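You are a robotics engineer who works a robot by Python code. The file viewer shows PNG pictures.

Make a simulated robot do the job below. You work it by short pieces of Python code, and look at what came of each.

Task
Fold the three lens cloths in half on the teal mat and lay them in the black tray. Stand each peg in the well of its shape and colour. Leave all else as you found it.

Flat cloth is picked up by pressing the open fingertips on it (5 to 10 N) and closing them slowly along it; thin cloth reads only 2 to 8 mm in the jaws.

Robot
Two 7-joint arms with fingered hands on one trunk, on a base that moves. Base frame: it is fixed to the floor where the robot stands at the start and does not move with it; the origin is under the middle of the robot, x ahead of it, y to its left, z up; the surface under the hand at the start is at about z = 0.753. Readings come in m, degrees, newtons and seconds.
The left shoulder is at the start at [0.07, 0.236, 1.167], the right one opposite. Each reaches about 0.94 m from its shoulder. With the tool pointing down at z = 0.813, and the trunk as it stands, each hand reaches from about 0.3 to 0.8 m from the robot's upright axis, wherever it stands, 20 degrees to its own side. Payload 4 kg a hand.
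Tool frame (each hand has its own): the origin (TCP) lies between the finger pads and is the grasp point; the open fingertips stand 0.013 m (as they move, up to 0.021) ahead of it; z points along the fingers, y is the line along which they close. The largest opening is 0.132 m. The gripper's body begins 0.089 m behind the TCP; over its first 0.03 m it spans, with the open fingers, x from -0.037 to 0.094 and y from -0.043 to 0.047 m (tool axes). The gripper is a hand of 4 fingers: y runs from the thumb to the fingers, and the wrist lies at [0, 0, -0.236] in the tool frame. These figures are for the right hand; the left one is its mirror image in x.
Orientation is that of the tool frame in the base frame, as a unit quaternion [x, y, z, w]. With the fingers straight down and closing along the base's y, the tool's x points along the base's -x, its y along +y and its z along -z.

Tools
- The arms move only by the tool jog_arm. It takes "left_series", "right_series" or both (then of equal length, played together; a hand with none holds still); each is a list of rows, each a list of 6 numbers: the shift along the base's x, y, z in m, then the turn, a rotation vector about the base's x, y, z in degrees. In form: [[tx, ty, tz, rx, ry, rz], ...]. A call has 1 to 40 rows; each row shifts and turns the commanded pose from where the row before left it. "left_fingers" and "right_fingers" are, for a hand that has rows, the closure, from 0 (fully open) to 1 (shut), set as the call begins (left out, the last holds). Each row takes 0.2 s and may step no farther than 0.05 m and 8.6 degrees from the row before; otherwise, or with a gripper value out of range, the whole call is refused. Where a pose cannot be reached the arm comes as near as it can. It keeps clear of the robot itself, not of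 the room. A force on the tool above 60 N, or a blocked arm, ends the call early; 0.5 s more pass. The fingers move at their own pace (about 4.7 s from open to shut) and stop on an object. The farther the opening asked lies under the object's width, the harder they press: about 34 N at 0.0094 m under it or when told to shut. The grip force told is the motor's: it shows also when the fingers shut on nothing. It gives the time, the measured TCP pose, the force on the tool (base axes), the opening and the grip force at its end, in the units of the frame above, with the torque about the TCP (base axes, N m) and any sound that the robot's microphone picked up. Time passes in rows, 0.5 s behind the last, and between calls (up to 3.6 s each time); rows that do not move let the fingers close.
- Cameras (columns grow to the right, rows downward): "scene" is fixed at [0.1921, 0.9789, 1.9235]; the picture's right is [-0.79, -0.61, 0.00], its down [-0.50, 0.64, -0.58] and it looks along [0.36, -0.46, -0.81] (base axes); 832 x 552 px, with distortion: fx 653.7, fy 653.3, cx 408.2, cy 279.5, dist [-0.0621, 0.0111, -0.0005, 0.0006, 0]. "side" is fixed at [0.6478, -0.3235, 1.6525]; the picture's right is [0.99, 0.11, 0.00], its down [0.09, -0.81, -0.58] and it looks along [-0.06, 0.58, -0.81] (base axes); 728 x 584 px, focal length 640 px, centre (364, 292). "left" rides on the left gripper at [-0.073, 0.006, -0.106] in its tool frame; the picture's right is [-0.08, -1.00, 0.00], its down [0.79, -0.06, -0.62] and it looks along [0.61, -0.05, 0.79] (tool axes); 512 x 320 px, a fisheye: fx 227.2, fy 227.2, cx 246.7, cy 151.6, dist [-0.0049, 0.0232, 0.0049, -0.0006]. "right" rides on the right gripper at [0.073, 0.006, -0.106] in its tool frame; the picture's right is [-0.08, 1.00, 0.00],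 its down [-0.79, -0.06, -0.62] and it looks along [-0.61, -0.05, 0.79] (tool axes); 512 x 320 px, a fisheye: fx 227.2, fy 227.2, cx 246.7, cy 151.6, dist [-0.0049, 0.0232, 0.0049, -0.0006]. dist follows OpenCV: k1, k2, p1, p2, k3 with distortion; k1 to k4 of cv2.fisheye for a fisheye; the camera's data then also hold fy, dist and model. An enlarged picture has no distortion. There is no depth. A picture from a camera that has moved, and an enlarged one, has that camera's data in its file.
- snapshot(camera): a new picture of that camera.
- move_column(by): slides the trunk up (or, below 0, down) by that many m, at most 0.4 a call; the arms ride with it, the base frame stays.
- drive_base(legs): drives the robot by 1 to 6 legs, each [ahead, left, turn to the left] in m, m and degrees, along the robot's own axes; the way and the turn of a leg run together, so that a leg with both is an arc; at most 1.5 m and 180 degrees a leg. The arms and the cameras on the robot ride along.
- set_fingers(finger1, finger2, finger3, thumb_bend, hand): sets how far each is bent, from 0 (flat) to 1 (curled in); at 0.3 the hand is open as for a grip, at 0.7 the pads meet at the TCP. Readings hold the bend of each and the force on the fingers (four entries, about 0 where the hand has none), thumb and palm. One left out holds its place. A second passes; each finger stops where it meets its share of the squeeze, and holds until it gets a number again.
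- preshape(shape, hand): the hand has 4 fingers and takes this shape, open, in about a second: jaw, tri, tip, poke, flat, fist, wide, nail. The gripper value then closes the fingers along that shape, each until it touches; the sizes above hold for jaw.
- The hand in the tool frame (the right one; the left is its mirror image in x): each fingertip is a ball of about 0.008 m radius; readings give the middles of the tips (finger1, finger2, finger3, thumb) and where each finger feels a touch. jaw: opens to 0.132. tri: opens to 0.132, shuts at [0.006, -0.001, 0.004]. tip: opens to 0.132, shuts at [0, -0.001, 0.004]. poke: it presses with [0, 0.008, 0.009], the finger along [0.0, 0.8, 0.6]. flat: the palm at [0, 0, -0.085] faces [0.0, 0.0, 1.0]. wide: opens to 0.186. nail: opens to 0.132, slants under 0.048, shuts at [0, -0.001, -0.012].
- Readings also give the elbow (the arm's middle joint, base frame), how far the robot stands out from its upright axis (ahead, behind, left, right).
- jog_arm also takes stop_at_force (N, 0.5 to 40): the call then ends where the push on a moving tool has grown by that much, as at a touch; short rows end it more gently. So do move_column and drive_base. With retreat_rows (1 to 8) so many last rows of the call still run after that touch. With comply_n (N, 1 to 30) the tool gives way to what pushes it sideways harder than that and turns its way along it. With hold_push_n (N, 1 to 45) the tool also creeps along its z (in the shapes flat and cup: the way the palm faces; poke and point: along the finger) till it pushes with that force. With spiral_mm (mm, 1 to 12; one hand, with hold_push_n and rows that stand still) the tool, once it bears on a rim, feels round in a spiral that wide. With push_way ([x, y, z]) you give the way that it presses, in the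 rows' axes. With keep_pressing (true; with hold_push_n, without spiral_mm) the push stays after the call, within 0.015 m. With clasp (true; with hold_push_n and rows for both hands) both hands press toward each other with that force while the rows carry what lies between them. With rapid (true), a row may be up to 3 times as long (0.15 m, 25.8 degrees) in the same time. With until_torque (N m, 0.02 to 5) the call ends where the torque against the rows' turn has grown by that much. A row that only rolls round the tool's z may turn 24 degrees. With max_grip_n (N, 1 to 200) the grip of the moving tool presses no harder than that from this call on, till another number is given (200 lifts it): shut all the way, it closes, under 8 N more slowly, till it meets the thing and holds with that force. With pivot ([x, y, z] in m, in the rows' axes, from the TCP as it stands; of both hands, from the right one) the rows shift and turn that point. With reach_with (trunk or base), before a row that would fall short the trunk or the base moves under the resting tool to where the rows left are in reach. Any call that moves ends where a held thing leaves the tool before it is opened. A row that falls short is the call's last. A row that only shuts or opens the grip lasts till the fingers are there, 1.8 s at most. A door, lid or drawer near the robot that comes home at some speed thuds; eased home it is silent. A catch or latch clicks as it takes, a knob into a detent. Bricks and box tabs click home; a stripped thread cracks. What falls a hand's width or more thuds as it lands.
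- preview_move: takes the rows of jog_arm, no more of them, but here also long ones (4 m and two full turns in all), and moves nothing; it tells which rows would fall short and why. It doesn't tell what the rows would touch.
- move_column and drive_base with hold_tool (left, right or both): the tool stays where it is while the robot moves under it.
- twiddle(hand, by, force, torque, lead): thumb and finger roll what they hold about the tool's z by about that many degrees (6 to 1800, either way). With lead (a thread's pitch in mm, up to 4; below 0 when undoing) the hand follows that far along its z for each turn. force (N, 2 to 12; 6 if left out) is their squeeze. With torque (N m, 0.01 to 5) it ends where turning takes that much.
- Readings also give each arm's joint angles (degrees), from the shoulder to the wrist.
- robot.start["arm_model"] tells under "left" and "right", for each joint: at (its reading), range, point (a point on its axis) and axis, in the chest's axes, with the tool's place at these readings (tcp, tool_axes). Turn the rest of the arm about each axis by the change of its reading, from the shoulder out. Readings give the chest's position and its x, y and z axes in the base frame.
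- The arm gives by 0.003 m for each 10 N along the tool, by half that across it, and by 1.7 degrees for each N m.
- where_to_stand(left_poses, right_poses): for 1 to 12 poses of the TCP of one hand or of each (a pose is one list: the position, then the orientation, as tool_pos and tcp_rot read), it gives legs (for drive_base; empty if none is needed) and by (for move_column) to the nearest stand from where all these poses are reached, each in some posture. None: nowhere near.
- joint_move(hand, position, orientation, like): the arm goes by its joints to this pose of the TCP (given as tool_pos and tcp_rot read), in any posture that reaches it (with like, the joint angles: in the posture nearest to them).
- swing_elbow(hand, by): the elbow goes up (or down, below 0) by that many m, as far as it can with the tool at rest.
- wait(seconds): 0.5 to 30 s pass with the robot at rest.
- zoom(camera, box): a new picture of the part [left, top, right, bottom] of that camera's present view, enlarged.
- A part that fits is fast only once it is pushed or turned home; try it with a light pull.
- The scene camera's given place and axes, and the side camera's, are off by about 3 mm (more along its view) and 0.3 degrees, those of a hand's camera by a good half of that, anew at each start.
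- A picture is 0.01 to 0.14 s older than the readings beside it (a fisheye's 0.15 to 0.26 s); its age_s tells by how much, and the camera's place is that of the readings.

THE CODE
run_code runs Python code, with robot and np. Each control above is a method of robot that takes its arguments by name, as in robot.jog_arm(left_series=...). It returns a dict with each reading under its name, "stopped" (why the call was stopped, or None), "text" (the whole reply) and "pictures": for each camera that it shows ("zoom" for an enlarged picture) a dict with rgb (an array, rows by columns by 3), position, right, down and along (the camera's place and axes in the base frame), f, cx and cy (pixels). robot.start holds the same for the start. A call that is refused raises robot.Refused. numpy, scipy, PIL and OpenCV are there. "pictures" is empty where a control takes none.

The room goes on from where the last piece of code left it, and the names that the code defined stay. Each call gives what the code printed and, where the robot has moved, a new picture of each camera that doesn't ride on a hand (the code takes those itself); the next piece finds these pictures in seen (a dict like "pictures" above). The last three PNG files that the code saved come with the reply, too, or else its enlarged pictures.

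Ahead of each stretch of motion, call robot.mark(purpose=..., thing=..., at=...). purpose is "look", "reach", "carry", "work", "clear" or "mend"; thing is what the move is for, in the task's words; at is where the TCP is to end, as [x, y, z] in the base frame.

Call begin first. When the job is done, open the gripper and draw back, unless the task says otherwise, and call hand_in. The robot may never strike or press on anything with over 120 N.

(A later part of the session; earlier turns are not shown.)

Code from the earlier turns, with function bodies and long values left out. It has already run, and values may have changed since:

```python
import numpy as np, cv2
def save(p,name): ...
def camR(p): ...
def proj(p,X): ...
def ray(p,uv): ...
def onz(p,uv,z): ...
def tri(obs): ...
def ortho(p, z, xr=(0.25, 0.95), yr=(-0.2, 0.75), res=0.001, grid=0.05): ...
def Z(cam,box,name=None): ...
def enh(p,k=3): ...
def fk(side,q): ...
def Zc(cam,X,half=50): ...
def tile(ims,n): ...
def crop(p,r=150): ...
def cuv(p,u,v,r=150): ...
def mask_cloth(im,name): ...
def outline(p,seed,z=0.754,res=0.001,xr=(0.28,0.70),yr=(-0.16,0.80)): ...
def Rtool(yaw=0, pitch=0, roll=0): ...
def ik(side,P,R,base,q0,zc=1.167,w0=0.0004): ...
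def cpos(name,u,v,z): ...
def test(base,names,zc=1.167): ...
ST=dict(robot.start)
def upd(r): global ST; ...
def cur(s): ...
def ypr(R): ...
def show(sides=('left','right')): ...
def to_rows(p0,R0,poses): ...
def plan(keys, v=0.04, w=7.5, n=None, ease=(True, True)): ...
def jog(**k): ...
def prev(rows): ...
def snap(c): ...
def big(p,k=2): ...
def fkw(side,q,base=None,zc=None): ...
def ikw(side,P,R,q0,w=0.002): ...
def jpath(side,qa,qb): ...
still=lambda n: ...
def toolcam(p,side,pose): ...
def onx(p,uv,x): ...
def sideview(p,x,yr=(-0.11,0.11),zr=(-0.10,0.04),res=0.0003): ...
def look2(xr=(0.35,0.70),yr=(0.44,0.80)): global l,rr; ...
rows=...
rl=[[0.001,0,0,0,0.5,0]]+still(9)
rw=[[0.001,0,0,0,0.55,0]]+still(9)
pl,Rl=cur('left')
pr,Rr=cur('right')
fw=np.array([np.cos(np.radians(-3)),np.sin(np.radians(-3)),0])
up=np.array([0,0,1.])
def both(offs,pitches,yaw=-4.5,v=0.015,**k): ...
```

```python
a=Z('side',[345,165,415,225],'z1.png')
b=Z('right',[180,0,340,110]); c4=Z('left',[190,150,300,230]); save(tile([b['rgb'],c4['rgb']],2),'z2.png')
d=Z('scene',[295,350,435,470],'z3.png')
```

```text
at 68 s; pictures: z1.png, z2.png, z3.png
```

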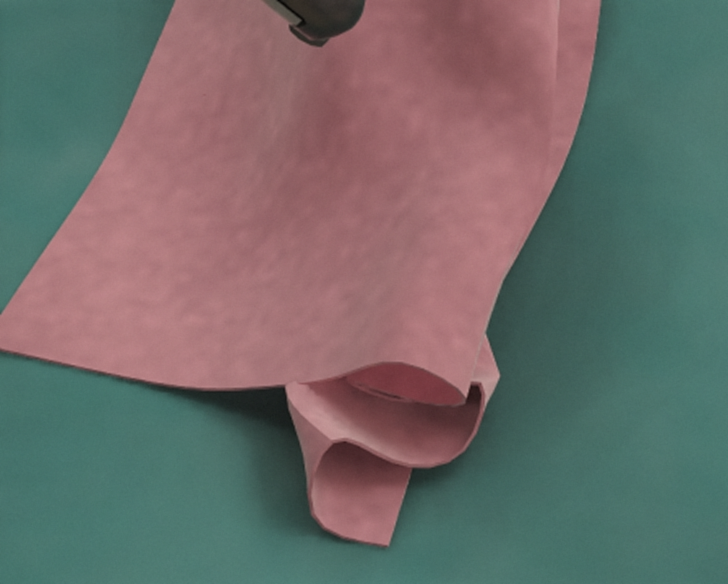

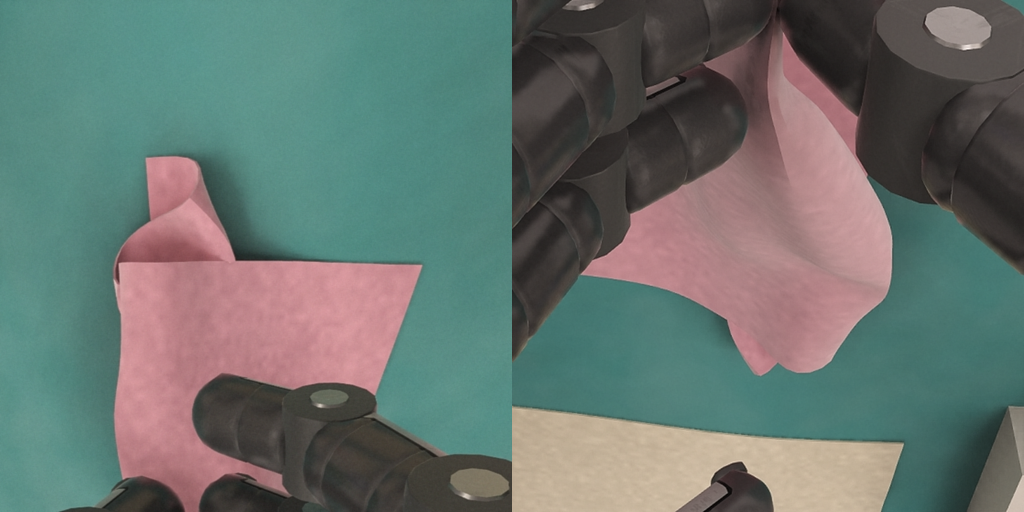

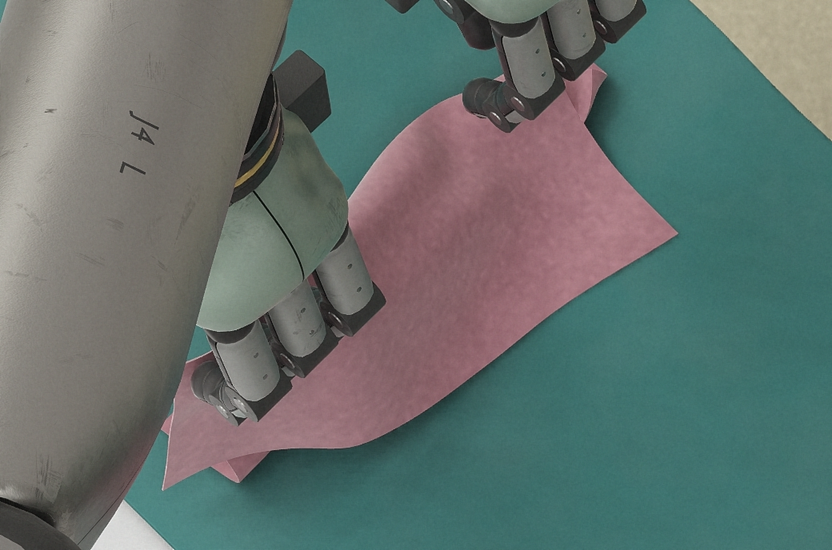

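```python
print(tri([(a,(467,402)),(b,(119,263))]),tri([(a,(388,546)),(b,(146,157))]))
robot.mark(purpose='mend',thing='pink lens cloth: take its crease again with the right hand',at=[0.595,0.555,0.86])
rows=plan({'left':[([0.580,0.700,0.912],Rtool(-4.5,0))],'right':[([0.59,0.545,0.872],Rtool(-4.5,0,25))]},v=0.008,w=4)
prev(rows)
jog(**rows,right_fingers=0.55); show()
look2(); a=Z('side',[320,90,450,230],'z2.png')
```

```text
(array([0.6071, 0.5065, 0.7653]), array([0.0013, 0.0013])) (array([0.5943, 0.4816, 0.7496]), array([0.0011, 0.0011]))
every row is in reach
left fingertips at the last pose, as now bent (base frame): [[0.575, 0.724, 0.907], [0.571, 0.701, 0.906], [0.567, 0.678, 0.906], [0.589, 0.699, 0.909]]
right fingertips at the last pose, as now bent (base frame): [[0.578, 0.527, 0.858], [0.581, 0.548, 0.868], [0.582, 0.569, 0.876], [0.601, 0.546, 0.869]]
t 70.5 stopped None base [0.0655, 0.5123, -0.7] chest [0.0733, 0.5129, 1.1655]
  left [0.5803 0.7003 0.9118] ypr [-4.6 -0.   0.3] F [0.1, -0.1, 0.0] gap 0.0007 grip 0.3 ff [0.0, 0.0, 0.0, 0.1, 0.0, 0.1] q [119.5, 34.8, -119.5, 108.8, -71.4, 18.5, -23.5]
  right [0.5895 0.5447 0.872 ] ypr [-4.3  0.1 24.9] F [-0.3, -0.1, 0.2] gap 0.0584 grip 0.0 ff [0.0, 0.0, 0.0, 0.1, 0.0, 0.0] q [110.4, 21.2, -119.6, 103.7, -38.7, 14.1, 0.8]
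at 71 s; pictures: scene, side, z1.png, z3.png, z2.png
```

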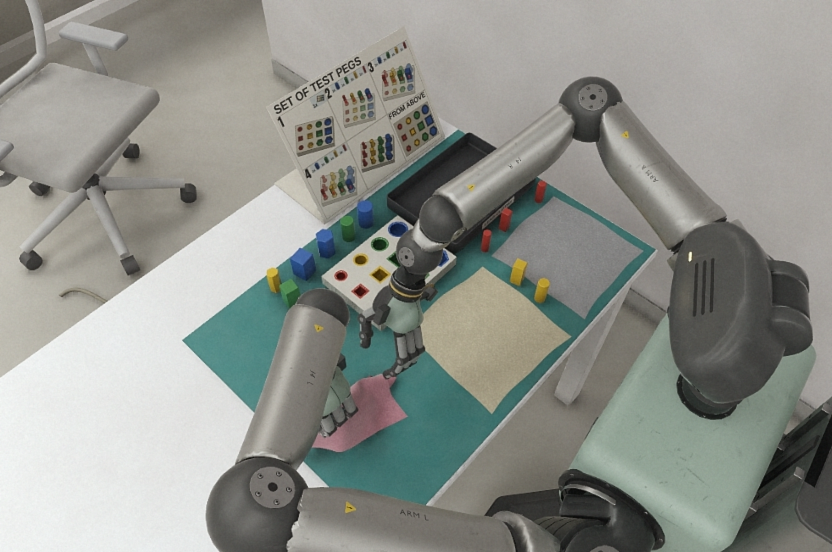

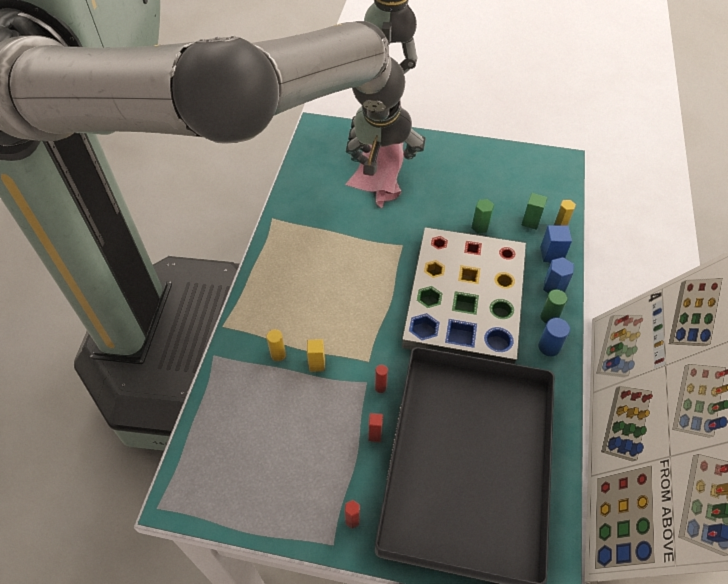

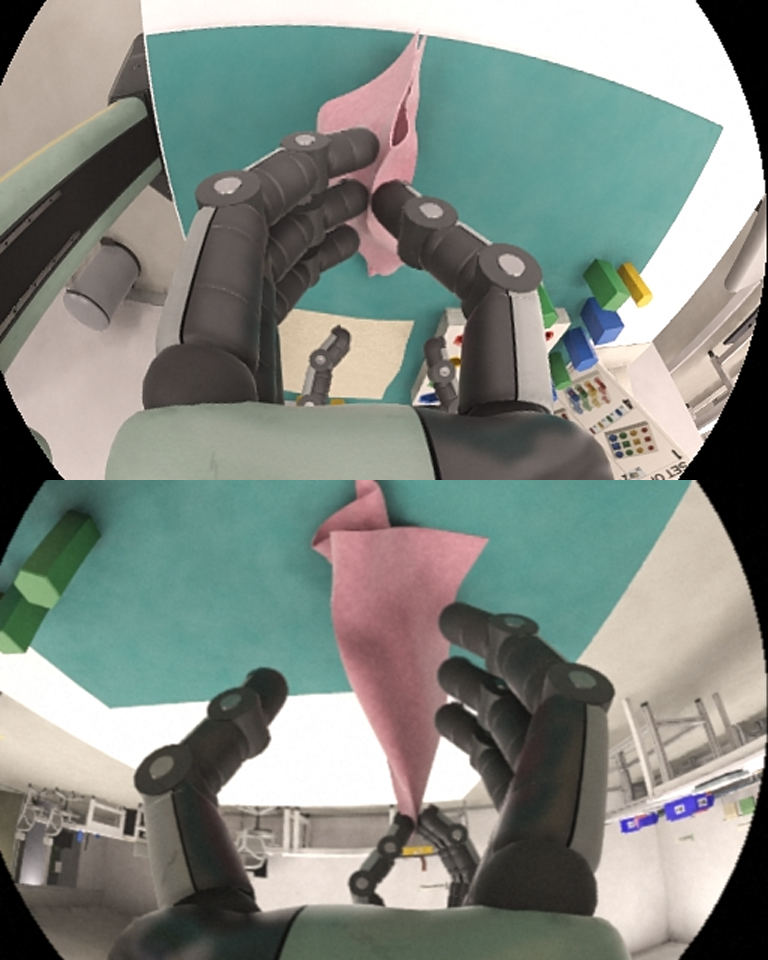

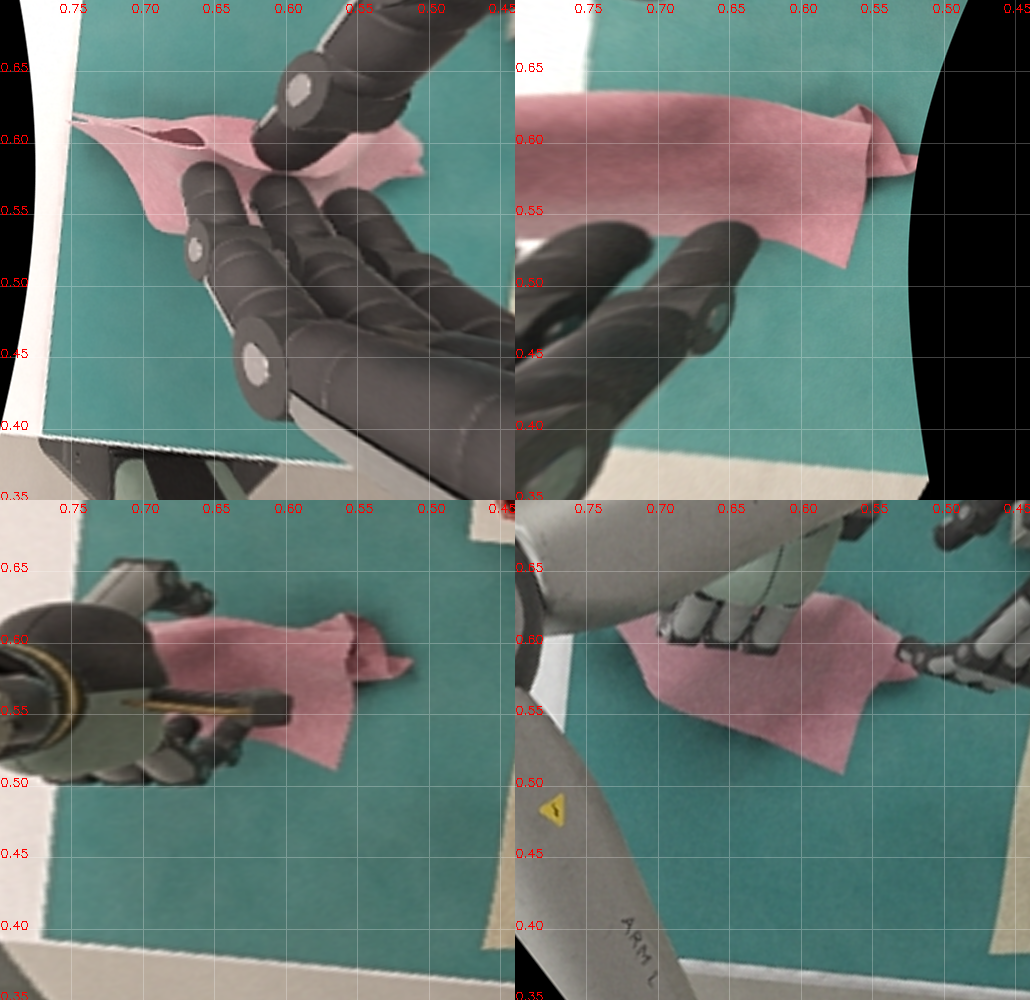

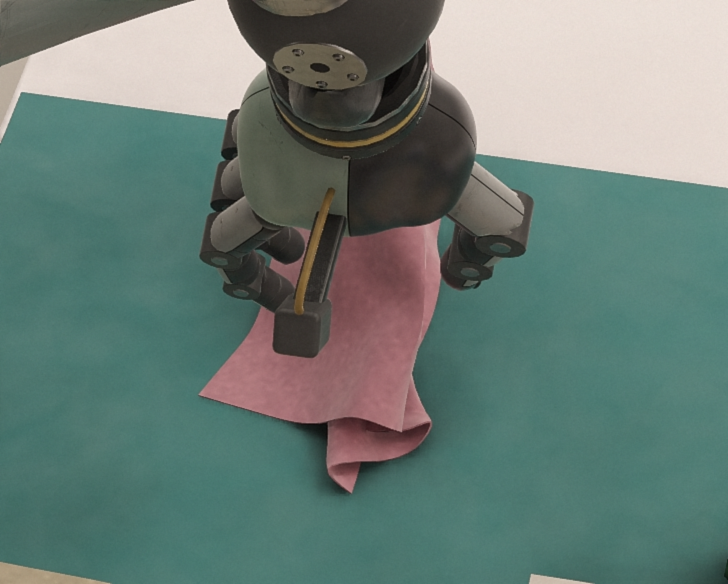

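```python
robot.mark(purpose='mend',thing='pink lens cloth: take its far right corner',at=[0.589,0.522,0.768])
Rr=Rtool(-4.5,-0.4)
jog(**plan({'right':[([0.589,0.522,0.815],Rtool(-4.5,0,4)),([0.589,0.522,0.770],Rr)]},v=0.016,w=5),right_fingers=0.62); show(('right',))
rr=snap('right'); b=Z('right',[150,40,370,200],'z1.png'); a=Z('side',[335,150,435,230],'z2.png')
save(ortho(rr,0.757,(0.50,0.68),(0.45,0.63),0.0003,grid=0.02),'z3.png')
```

```text
t 72.9 stopped None base [0.0655, 0.5123, -0.7] chest [0.0736, 0.5134, 1.1663]
  right [0.5893 0.5218 0.77  ] ypr [-4.6 -0.7  0.1] F [-0.3, -0.2, 0.5] gap 0.0508 grip 0.1 ff [0.1, 0.0, 0.0, 0.0, 0.1, 0.1] q [105.4, -0.6, -128.5, 87.4, -51.8, 17.3, 2.9]
at 73 s; pictures: scene, side, z1.png, z2.png, z3.png
```

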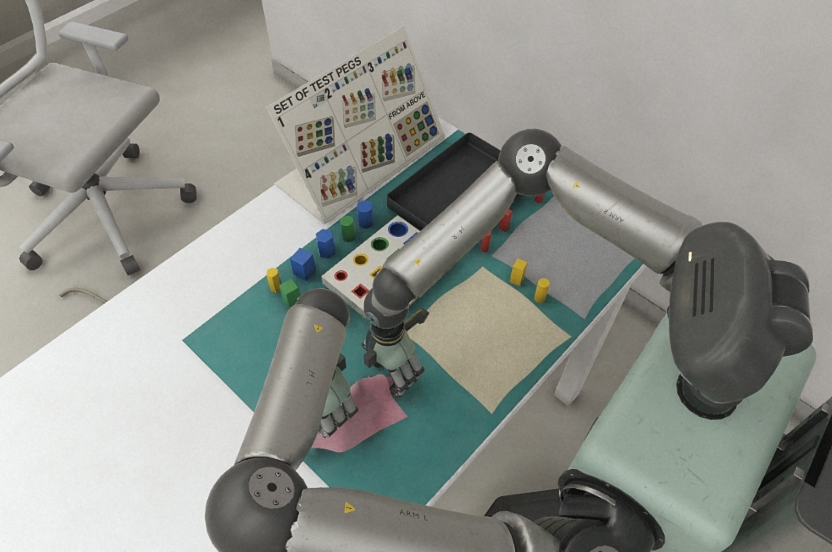

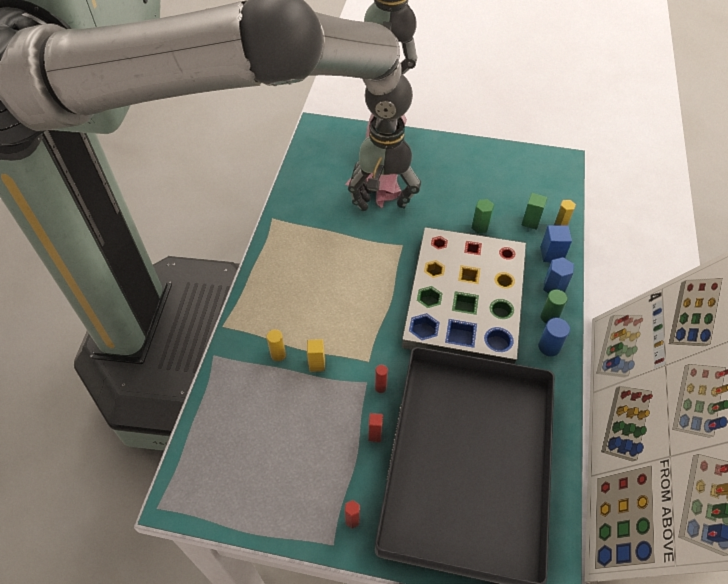

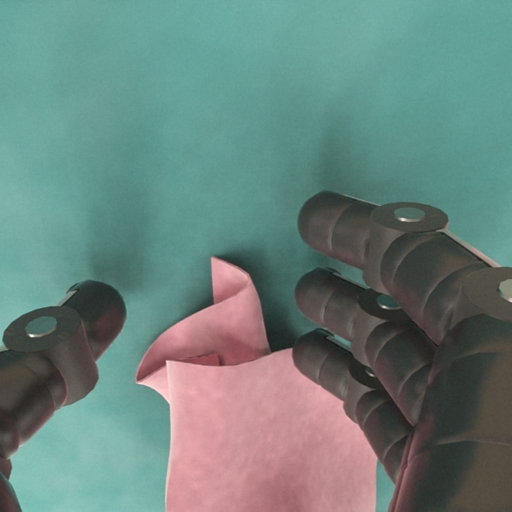

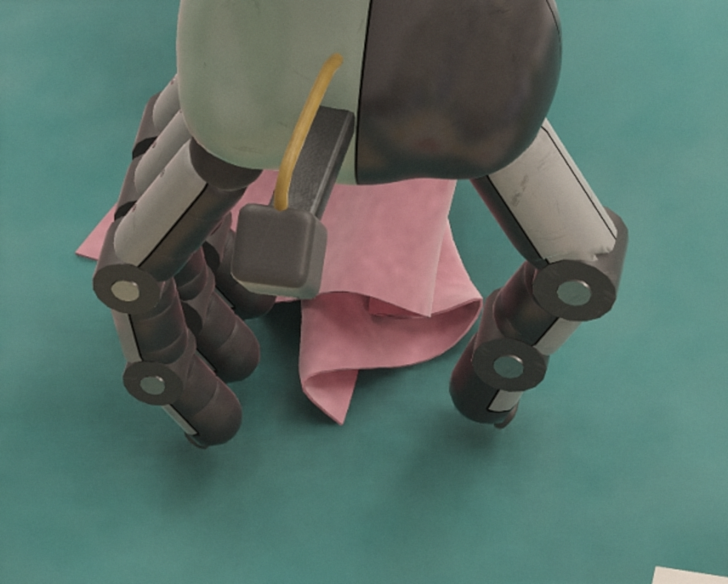

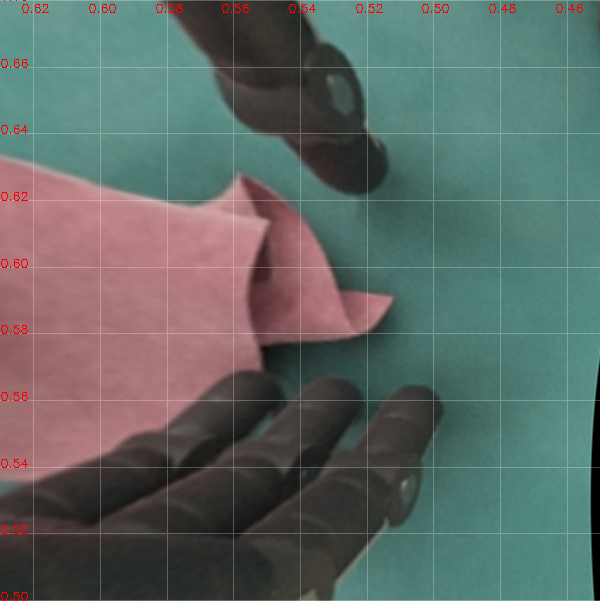

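```python
r=jog(right_series=[[0.0005,0.004,-0.001,0,0,0],[0.0005,0.003,-0.001,0,0,0]]+still(1),hold_push_n=2)
r=jog(right_series=still(5),right_fingers=1.0,hold_push_n=2); show(('right',)); print(ST['right_fingertips'],ST['right_bend'])
rr=snap('right'); b=Z('right',[150,40,370,200],'z1.png'); a=Z('side',[335,150,435,230],'z2.png')
```

```text
t 78.0 stopped None base [0.0655, 0.5123, -0.7] chest [0.0733, 0.5134, 1.1664]
  right [0.5903 0.5293 0.7686] ypr [-4.6 -0.5  0.1] F [-0.2, -0.8, 2.3] gap 0.0 grip 34.3 ff [0.0, 3.1, 0.0, 0.0, 0.0, 0.1] q [104.8, -1.6, -128.2, 86.1, -52.1, 17.6, 2.9]
[[0.0229, -0.0116, -0.0036], [-0.0005, 0.0105, 0.0065], [-0.0232, -0.0145, -0.002], [0.0001, -0.0022, 0.0014]] [0.79, 0.68, 0.8, 0.72]
at 78 s; pictures: scene, side, z1.png, z2.png
```

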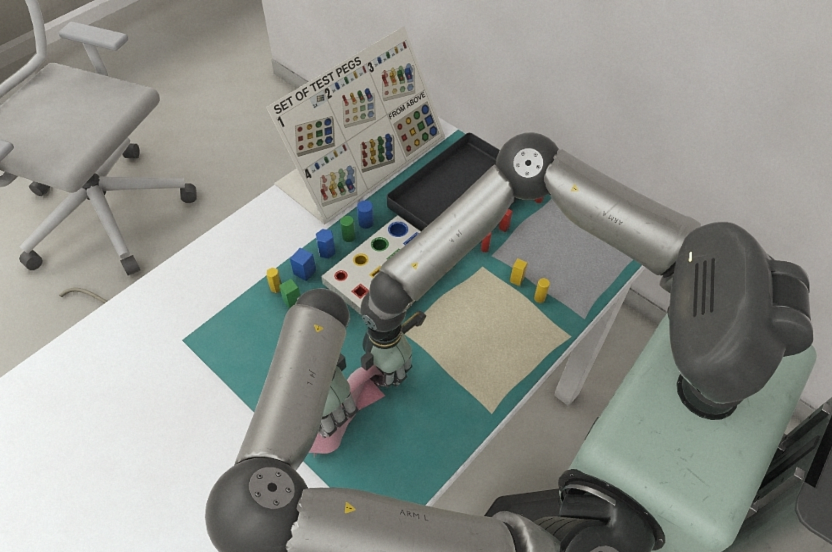

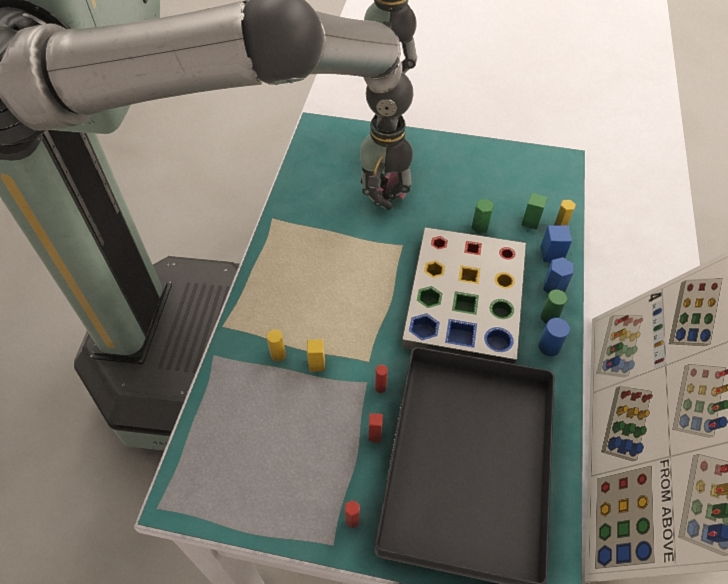

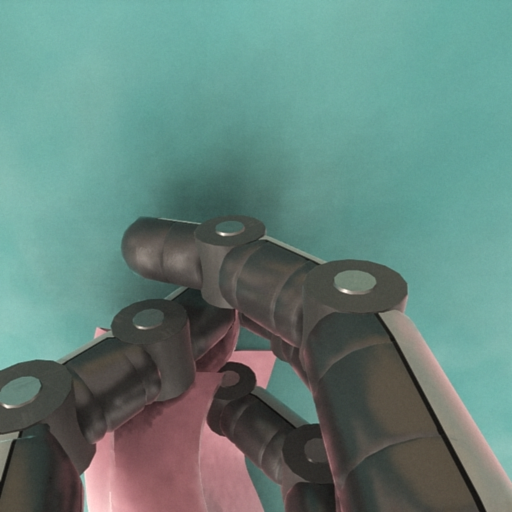

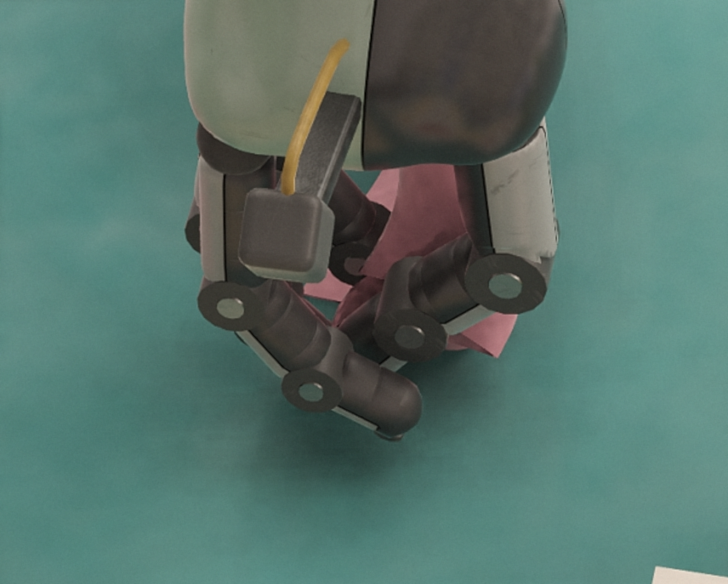

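```python
jog(**plan({'right':[([0.592,0.526,0.80],Rr),([0.615,0.515,0.865],Rr)],'left':[([0.580,0.700,0.895],Rtool(-4.5,0)),([0.575,0.715,0.85],Rtool(-4.5,0))]},v=0.012)); show()
look2(); a=Z('side',[320,90,450,230],'z2.png')
```

```text
t 81.1 stopped None base [0.0655, 0.5123, -0.7] chest [0.0735, 0.5135, 1.1663]
  left [0.5748 0.7143 0.8502] ypr [-4.6  0.3 -0.1] F [0.3, -0.3, 0.1] gap 0.0007 grip 0.2 ff [0.0, 0.1, 0.0, 0.0, 0.0, 0.0] q [112.9, 37.0, -122.0, 109.5, -67.1, 10.9, -24.6]
  right [0.6147 0.5153 0.8643] ypr [-4.6 -0.5 -0. ] F [-0.1, 0.5, 0.3] gap 0.0 grip 33.9 ff [0.0, 0.0, 0.0, 0.0, 0.1, 0.0] q [114.3, 1.8, -124.3, 86.6, -57.7, 26.4, -0.8]
at 81 s; pictures: scene, side, z1.png, z3.png, z2.png
```

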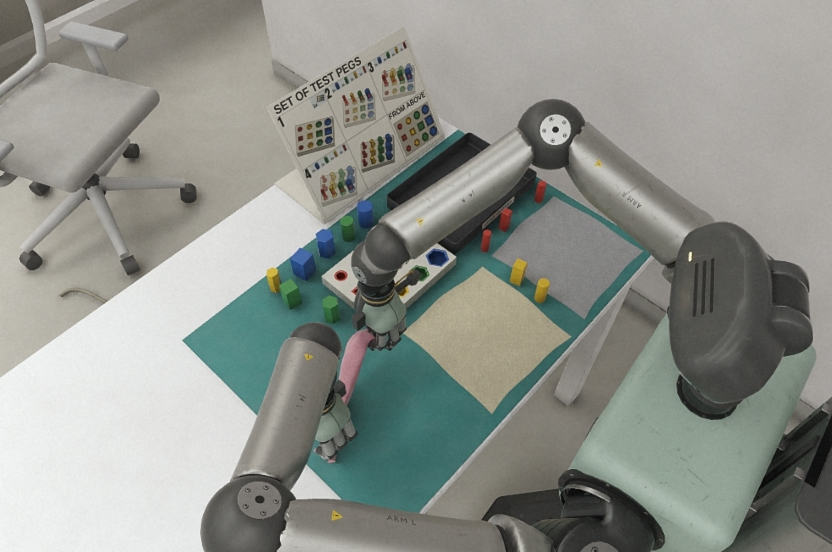

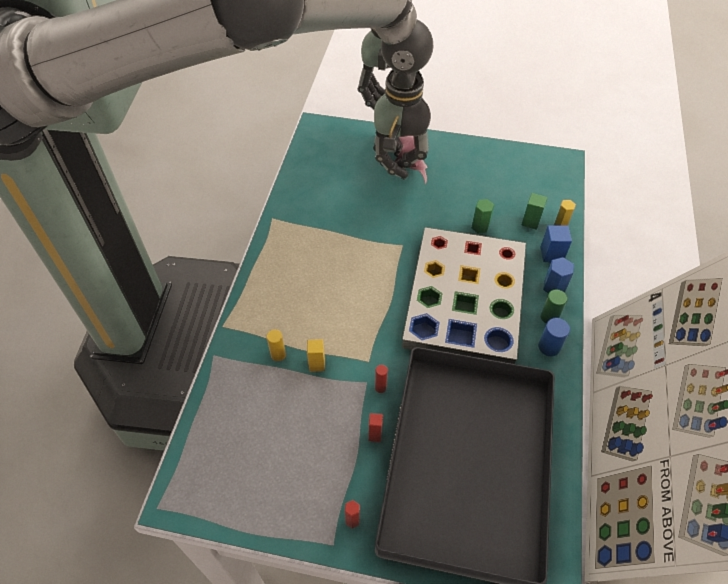

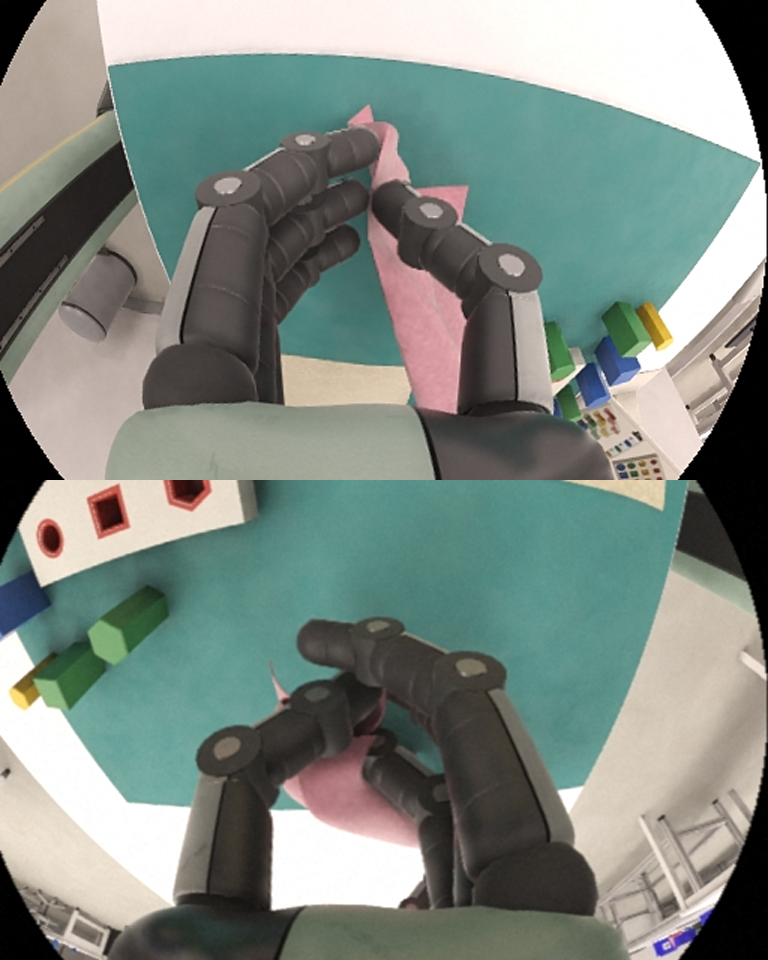

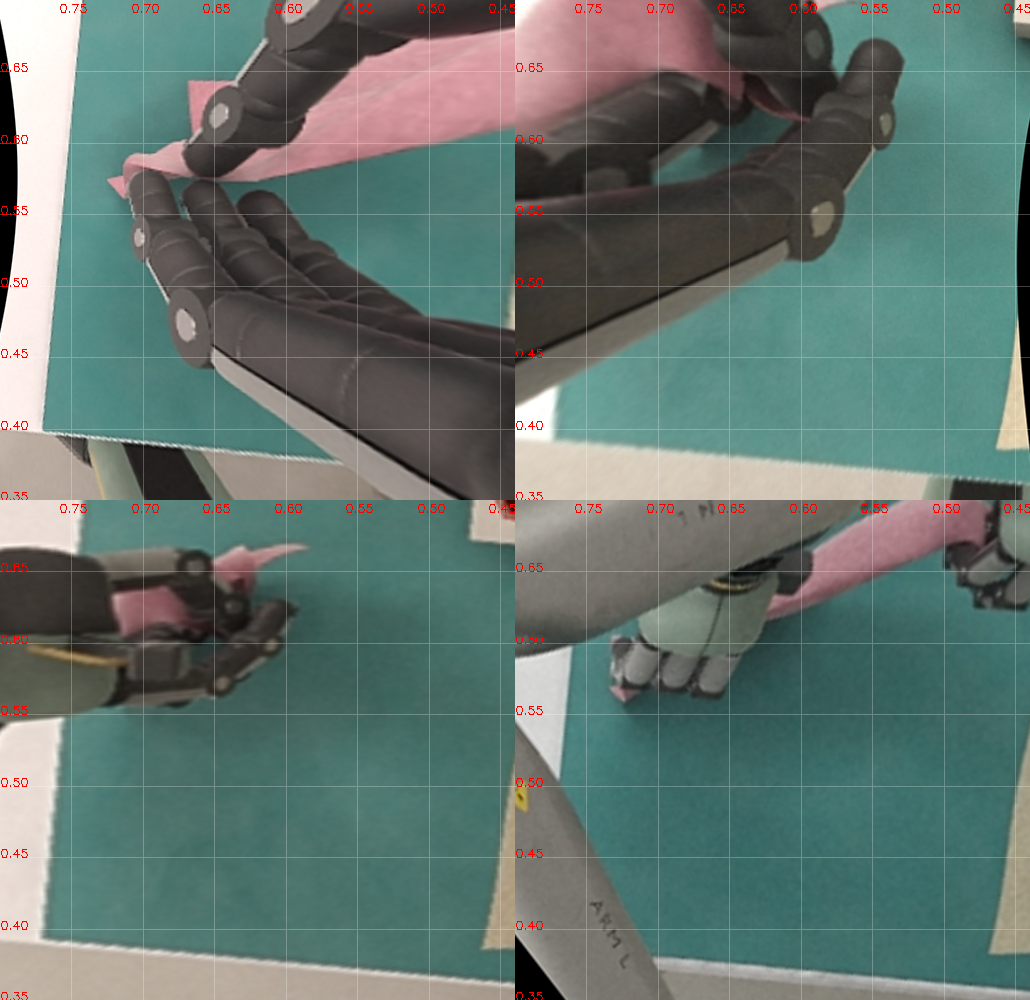

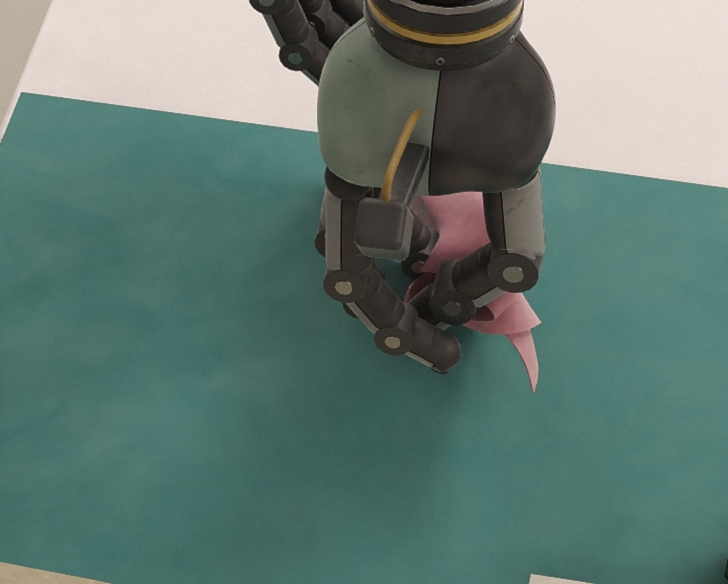

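```python
r=upd(robot.set_fingers(finger1=0.5,finger3=0.45,hand='right')); show(); print(ST['right_fingertips'],ST['right_bend']); print(r['text'][-400:])
look2(); a=Z('side',[340,100,470,230],'z2.png')
```

```text
t 82.4 stopped None base [0.0655, 0.5123, -0.7] chest [0.0735, 0.5135, 1.1663]
  left [0.575  0.7146 0.85  ] ypr [-4.5  0.3 -0.1] F [0.1, 0.1, 0.1] gap 0.0007 grip 0.6 ff [0.0, 0.0, 0.0, 0.0, 0.1, 0.1] q [112.9, 37.1, -122.1, 109.5, -67.1, 10.9, -24.6]
  right [0.6147 0.5153 0.8641] ypr [-4.8 -0.5 -0. ] F [0.0, 0.2, 0.4] gap 0.022 grip 0.1 ff [0.1, 0.0, 0.1, 0.1, 0.0, 0.0] q [114.3, 1.8, -124.3, 86.6, -57.7, 26.4, -0.7]
[[0.0229, 0.0287, 0.0063], [-0.0001, 0.0088, 0.0075], [-0.0236, 0.0254, 0.0069], [-0.0003, -0.0016, 0.0003]] [0.58, 0.68, 0.59, 0.72]
[-0.0236, 0.0254, 0.0069], [-0.0003, -0.0016, 0.0003]]
right_joint angles: [114.3, 1.8, -124.3, 86.6, -57.7, 26.4, -0.7]
right_elbow: [0.4619, 0.29, 1.294]
trunk travel left (down, up): [-0.645, 0.295]
robot x, y, heading: [0.0655, 0.5123, -0.7]
stands out: [0.6, 0.29, 0.5, 0.31]
chest position: [0.0735, 0.5135, 1.1663]
chest axes: [[1.0, -0.005, -0.004], [0.005, 1.0, -0.001], [0.004, 0.001, 1.0]]
at 83 s; pictures: scene, side, z1.png, z3.png, z2.png
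```

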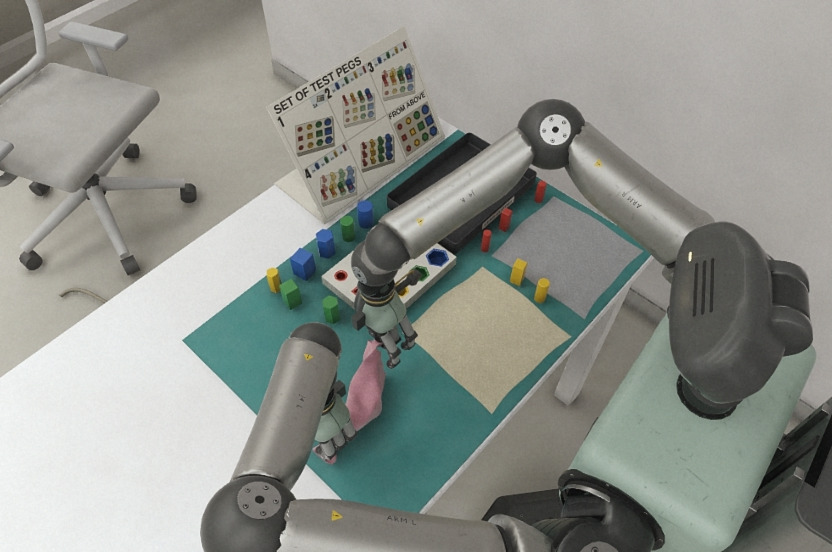

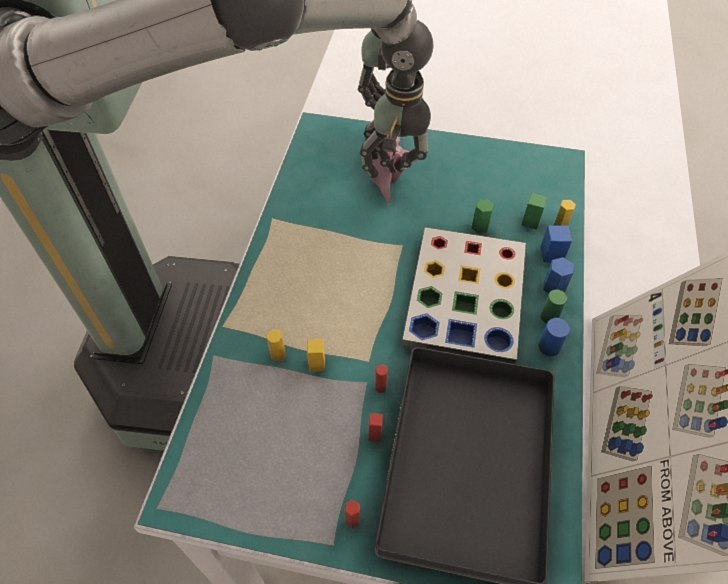

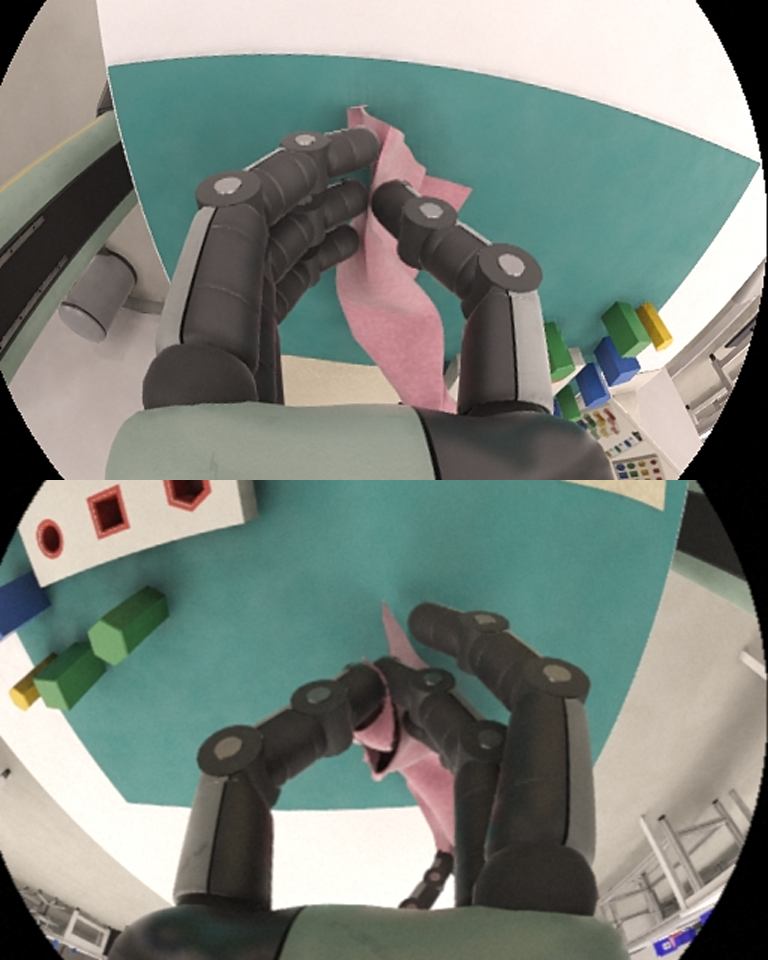

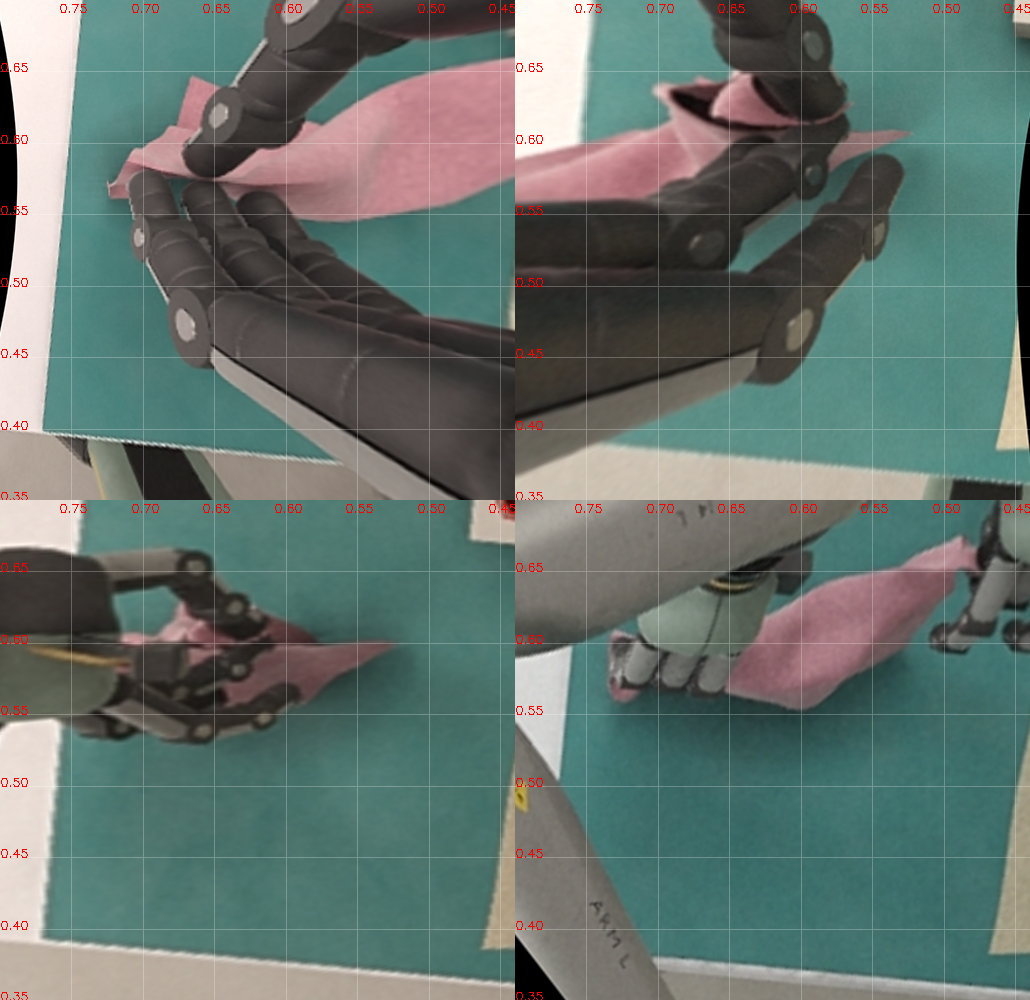

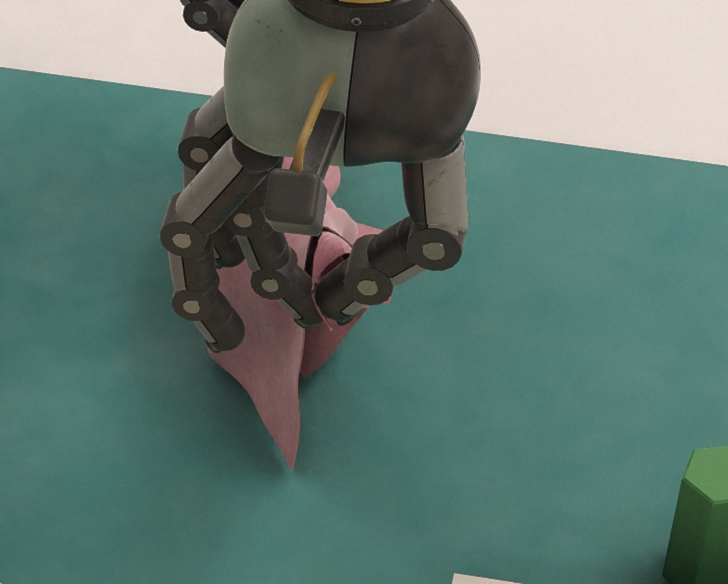

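```python
b=Z('right',[205,70,325,230],'z1.png'); c4=Z('left',[200,60,340,280],'z2.png'); d=Z('scene',[335,325,425,435],'z3.png')
```

```text
at 83 s; pictures: z1.png, z2.png, z3.png
```

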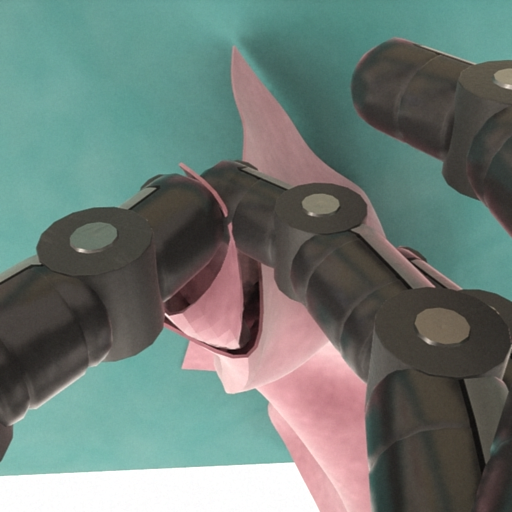

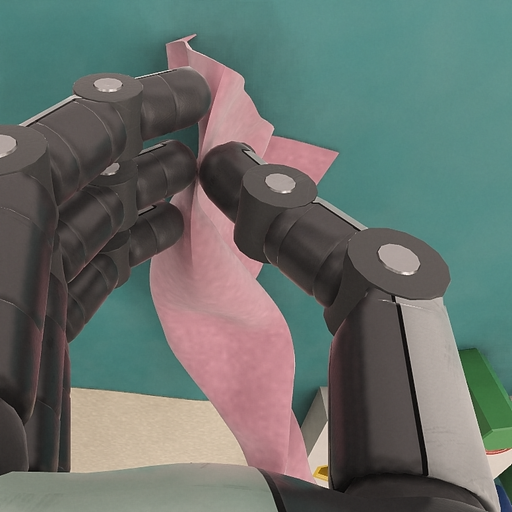

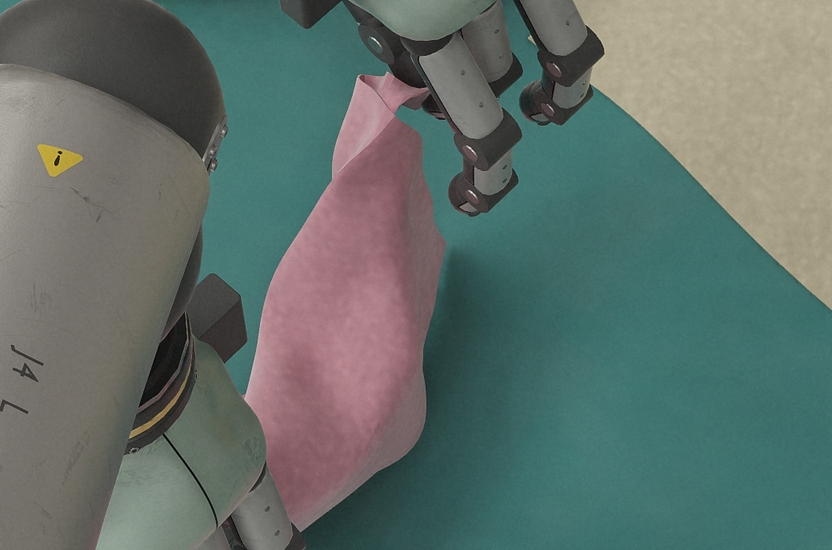

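```python
robot.mark(purpose='mend',thing='pink lens cloth: hang it from its corner',at=[0.56,0.56,1.07])
rows=plan({'right':[([0.612,0.52,0.90],Rr),([0.59,0.54,0.98],Rr),([0.56,0.56,1.07],Rr)],'left':[([0.575,0.715,0.85],Rtool(-4.5,0)),([0.57,0.735,0.86],Rtool(-4.5,0,-10)),([0.55,0.75,0.88],Rtool(-4.5,0,-25))]},v=0.018,w=4)
prev(rows)
jog(**rows,left_fingers=0.6); show()
l=snap('left'); rr=snap('right'); save(tile([big(l,1.5),big(rr,1.5)],1),'z1.png')
a=Z('side',[280,20,470,230],'z2.png'); d=Z('scene',[310,300,470,450],'z3.png')
```

```text
every row is in reach
left fingertips at the last pose, as now bent (base frame): [[0.544, 0.769, 0.866], [0.54, 0.748, 0.875], [0.537, 0.727, 0.884], [0.558, 0.748, 0.877]]
right fingertips at the last pose, as now bent (base frame): [[0.518, 0.54, 1.064], [0.55, 0.561, 1.062], [0.514, 0.586, 1.065], [0.561, 0.56, 1.069]]
t 86.5 stopped None base [0.0655, 0.5123, -0.7] chest [0.0726, 0.5143, 1.1659]
  left [0.5494 0.7496 0.8797] ypr [ -4.8  -0.3 -25. ] F [0.3, 0.0, 0.1] gap 0.0522 grip 0.0 ff [0.1, 0.1, 0.0, 0.0, 0.0, 0.1] q [114.9, 61.0, -122.1, 111.7, -57.8, 24.7, -41.0]
  right [0.5603 0.5596 1.0696] ypr [-4.2 -0.4 -0.3] F [-0.3, 0.1, 0.3] gap 0.0322 grip 0.0 ff [0.1, 0.0, 0.0, 0.0, 0.0, 0.0] q [136.0, -0.6, -113.7, 86.8, -68.9, 47.4, 0.4]
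at 87 s; pictures: scene, side, z1.png, z2.png, z3.png
```

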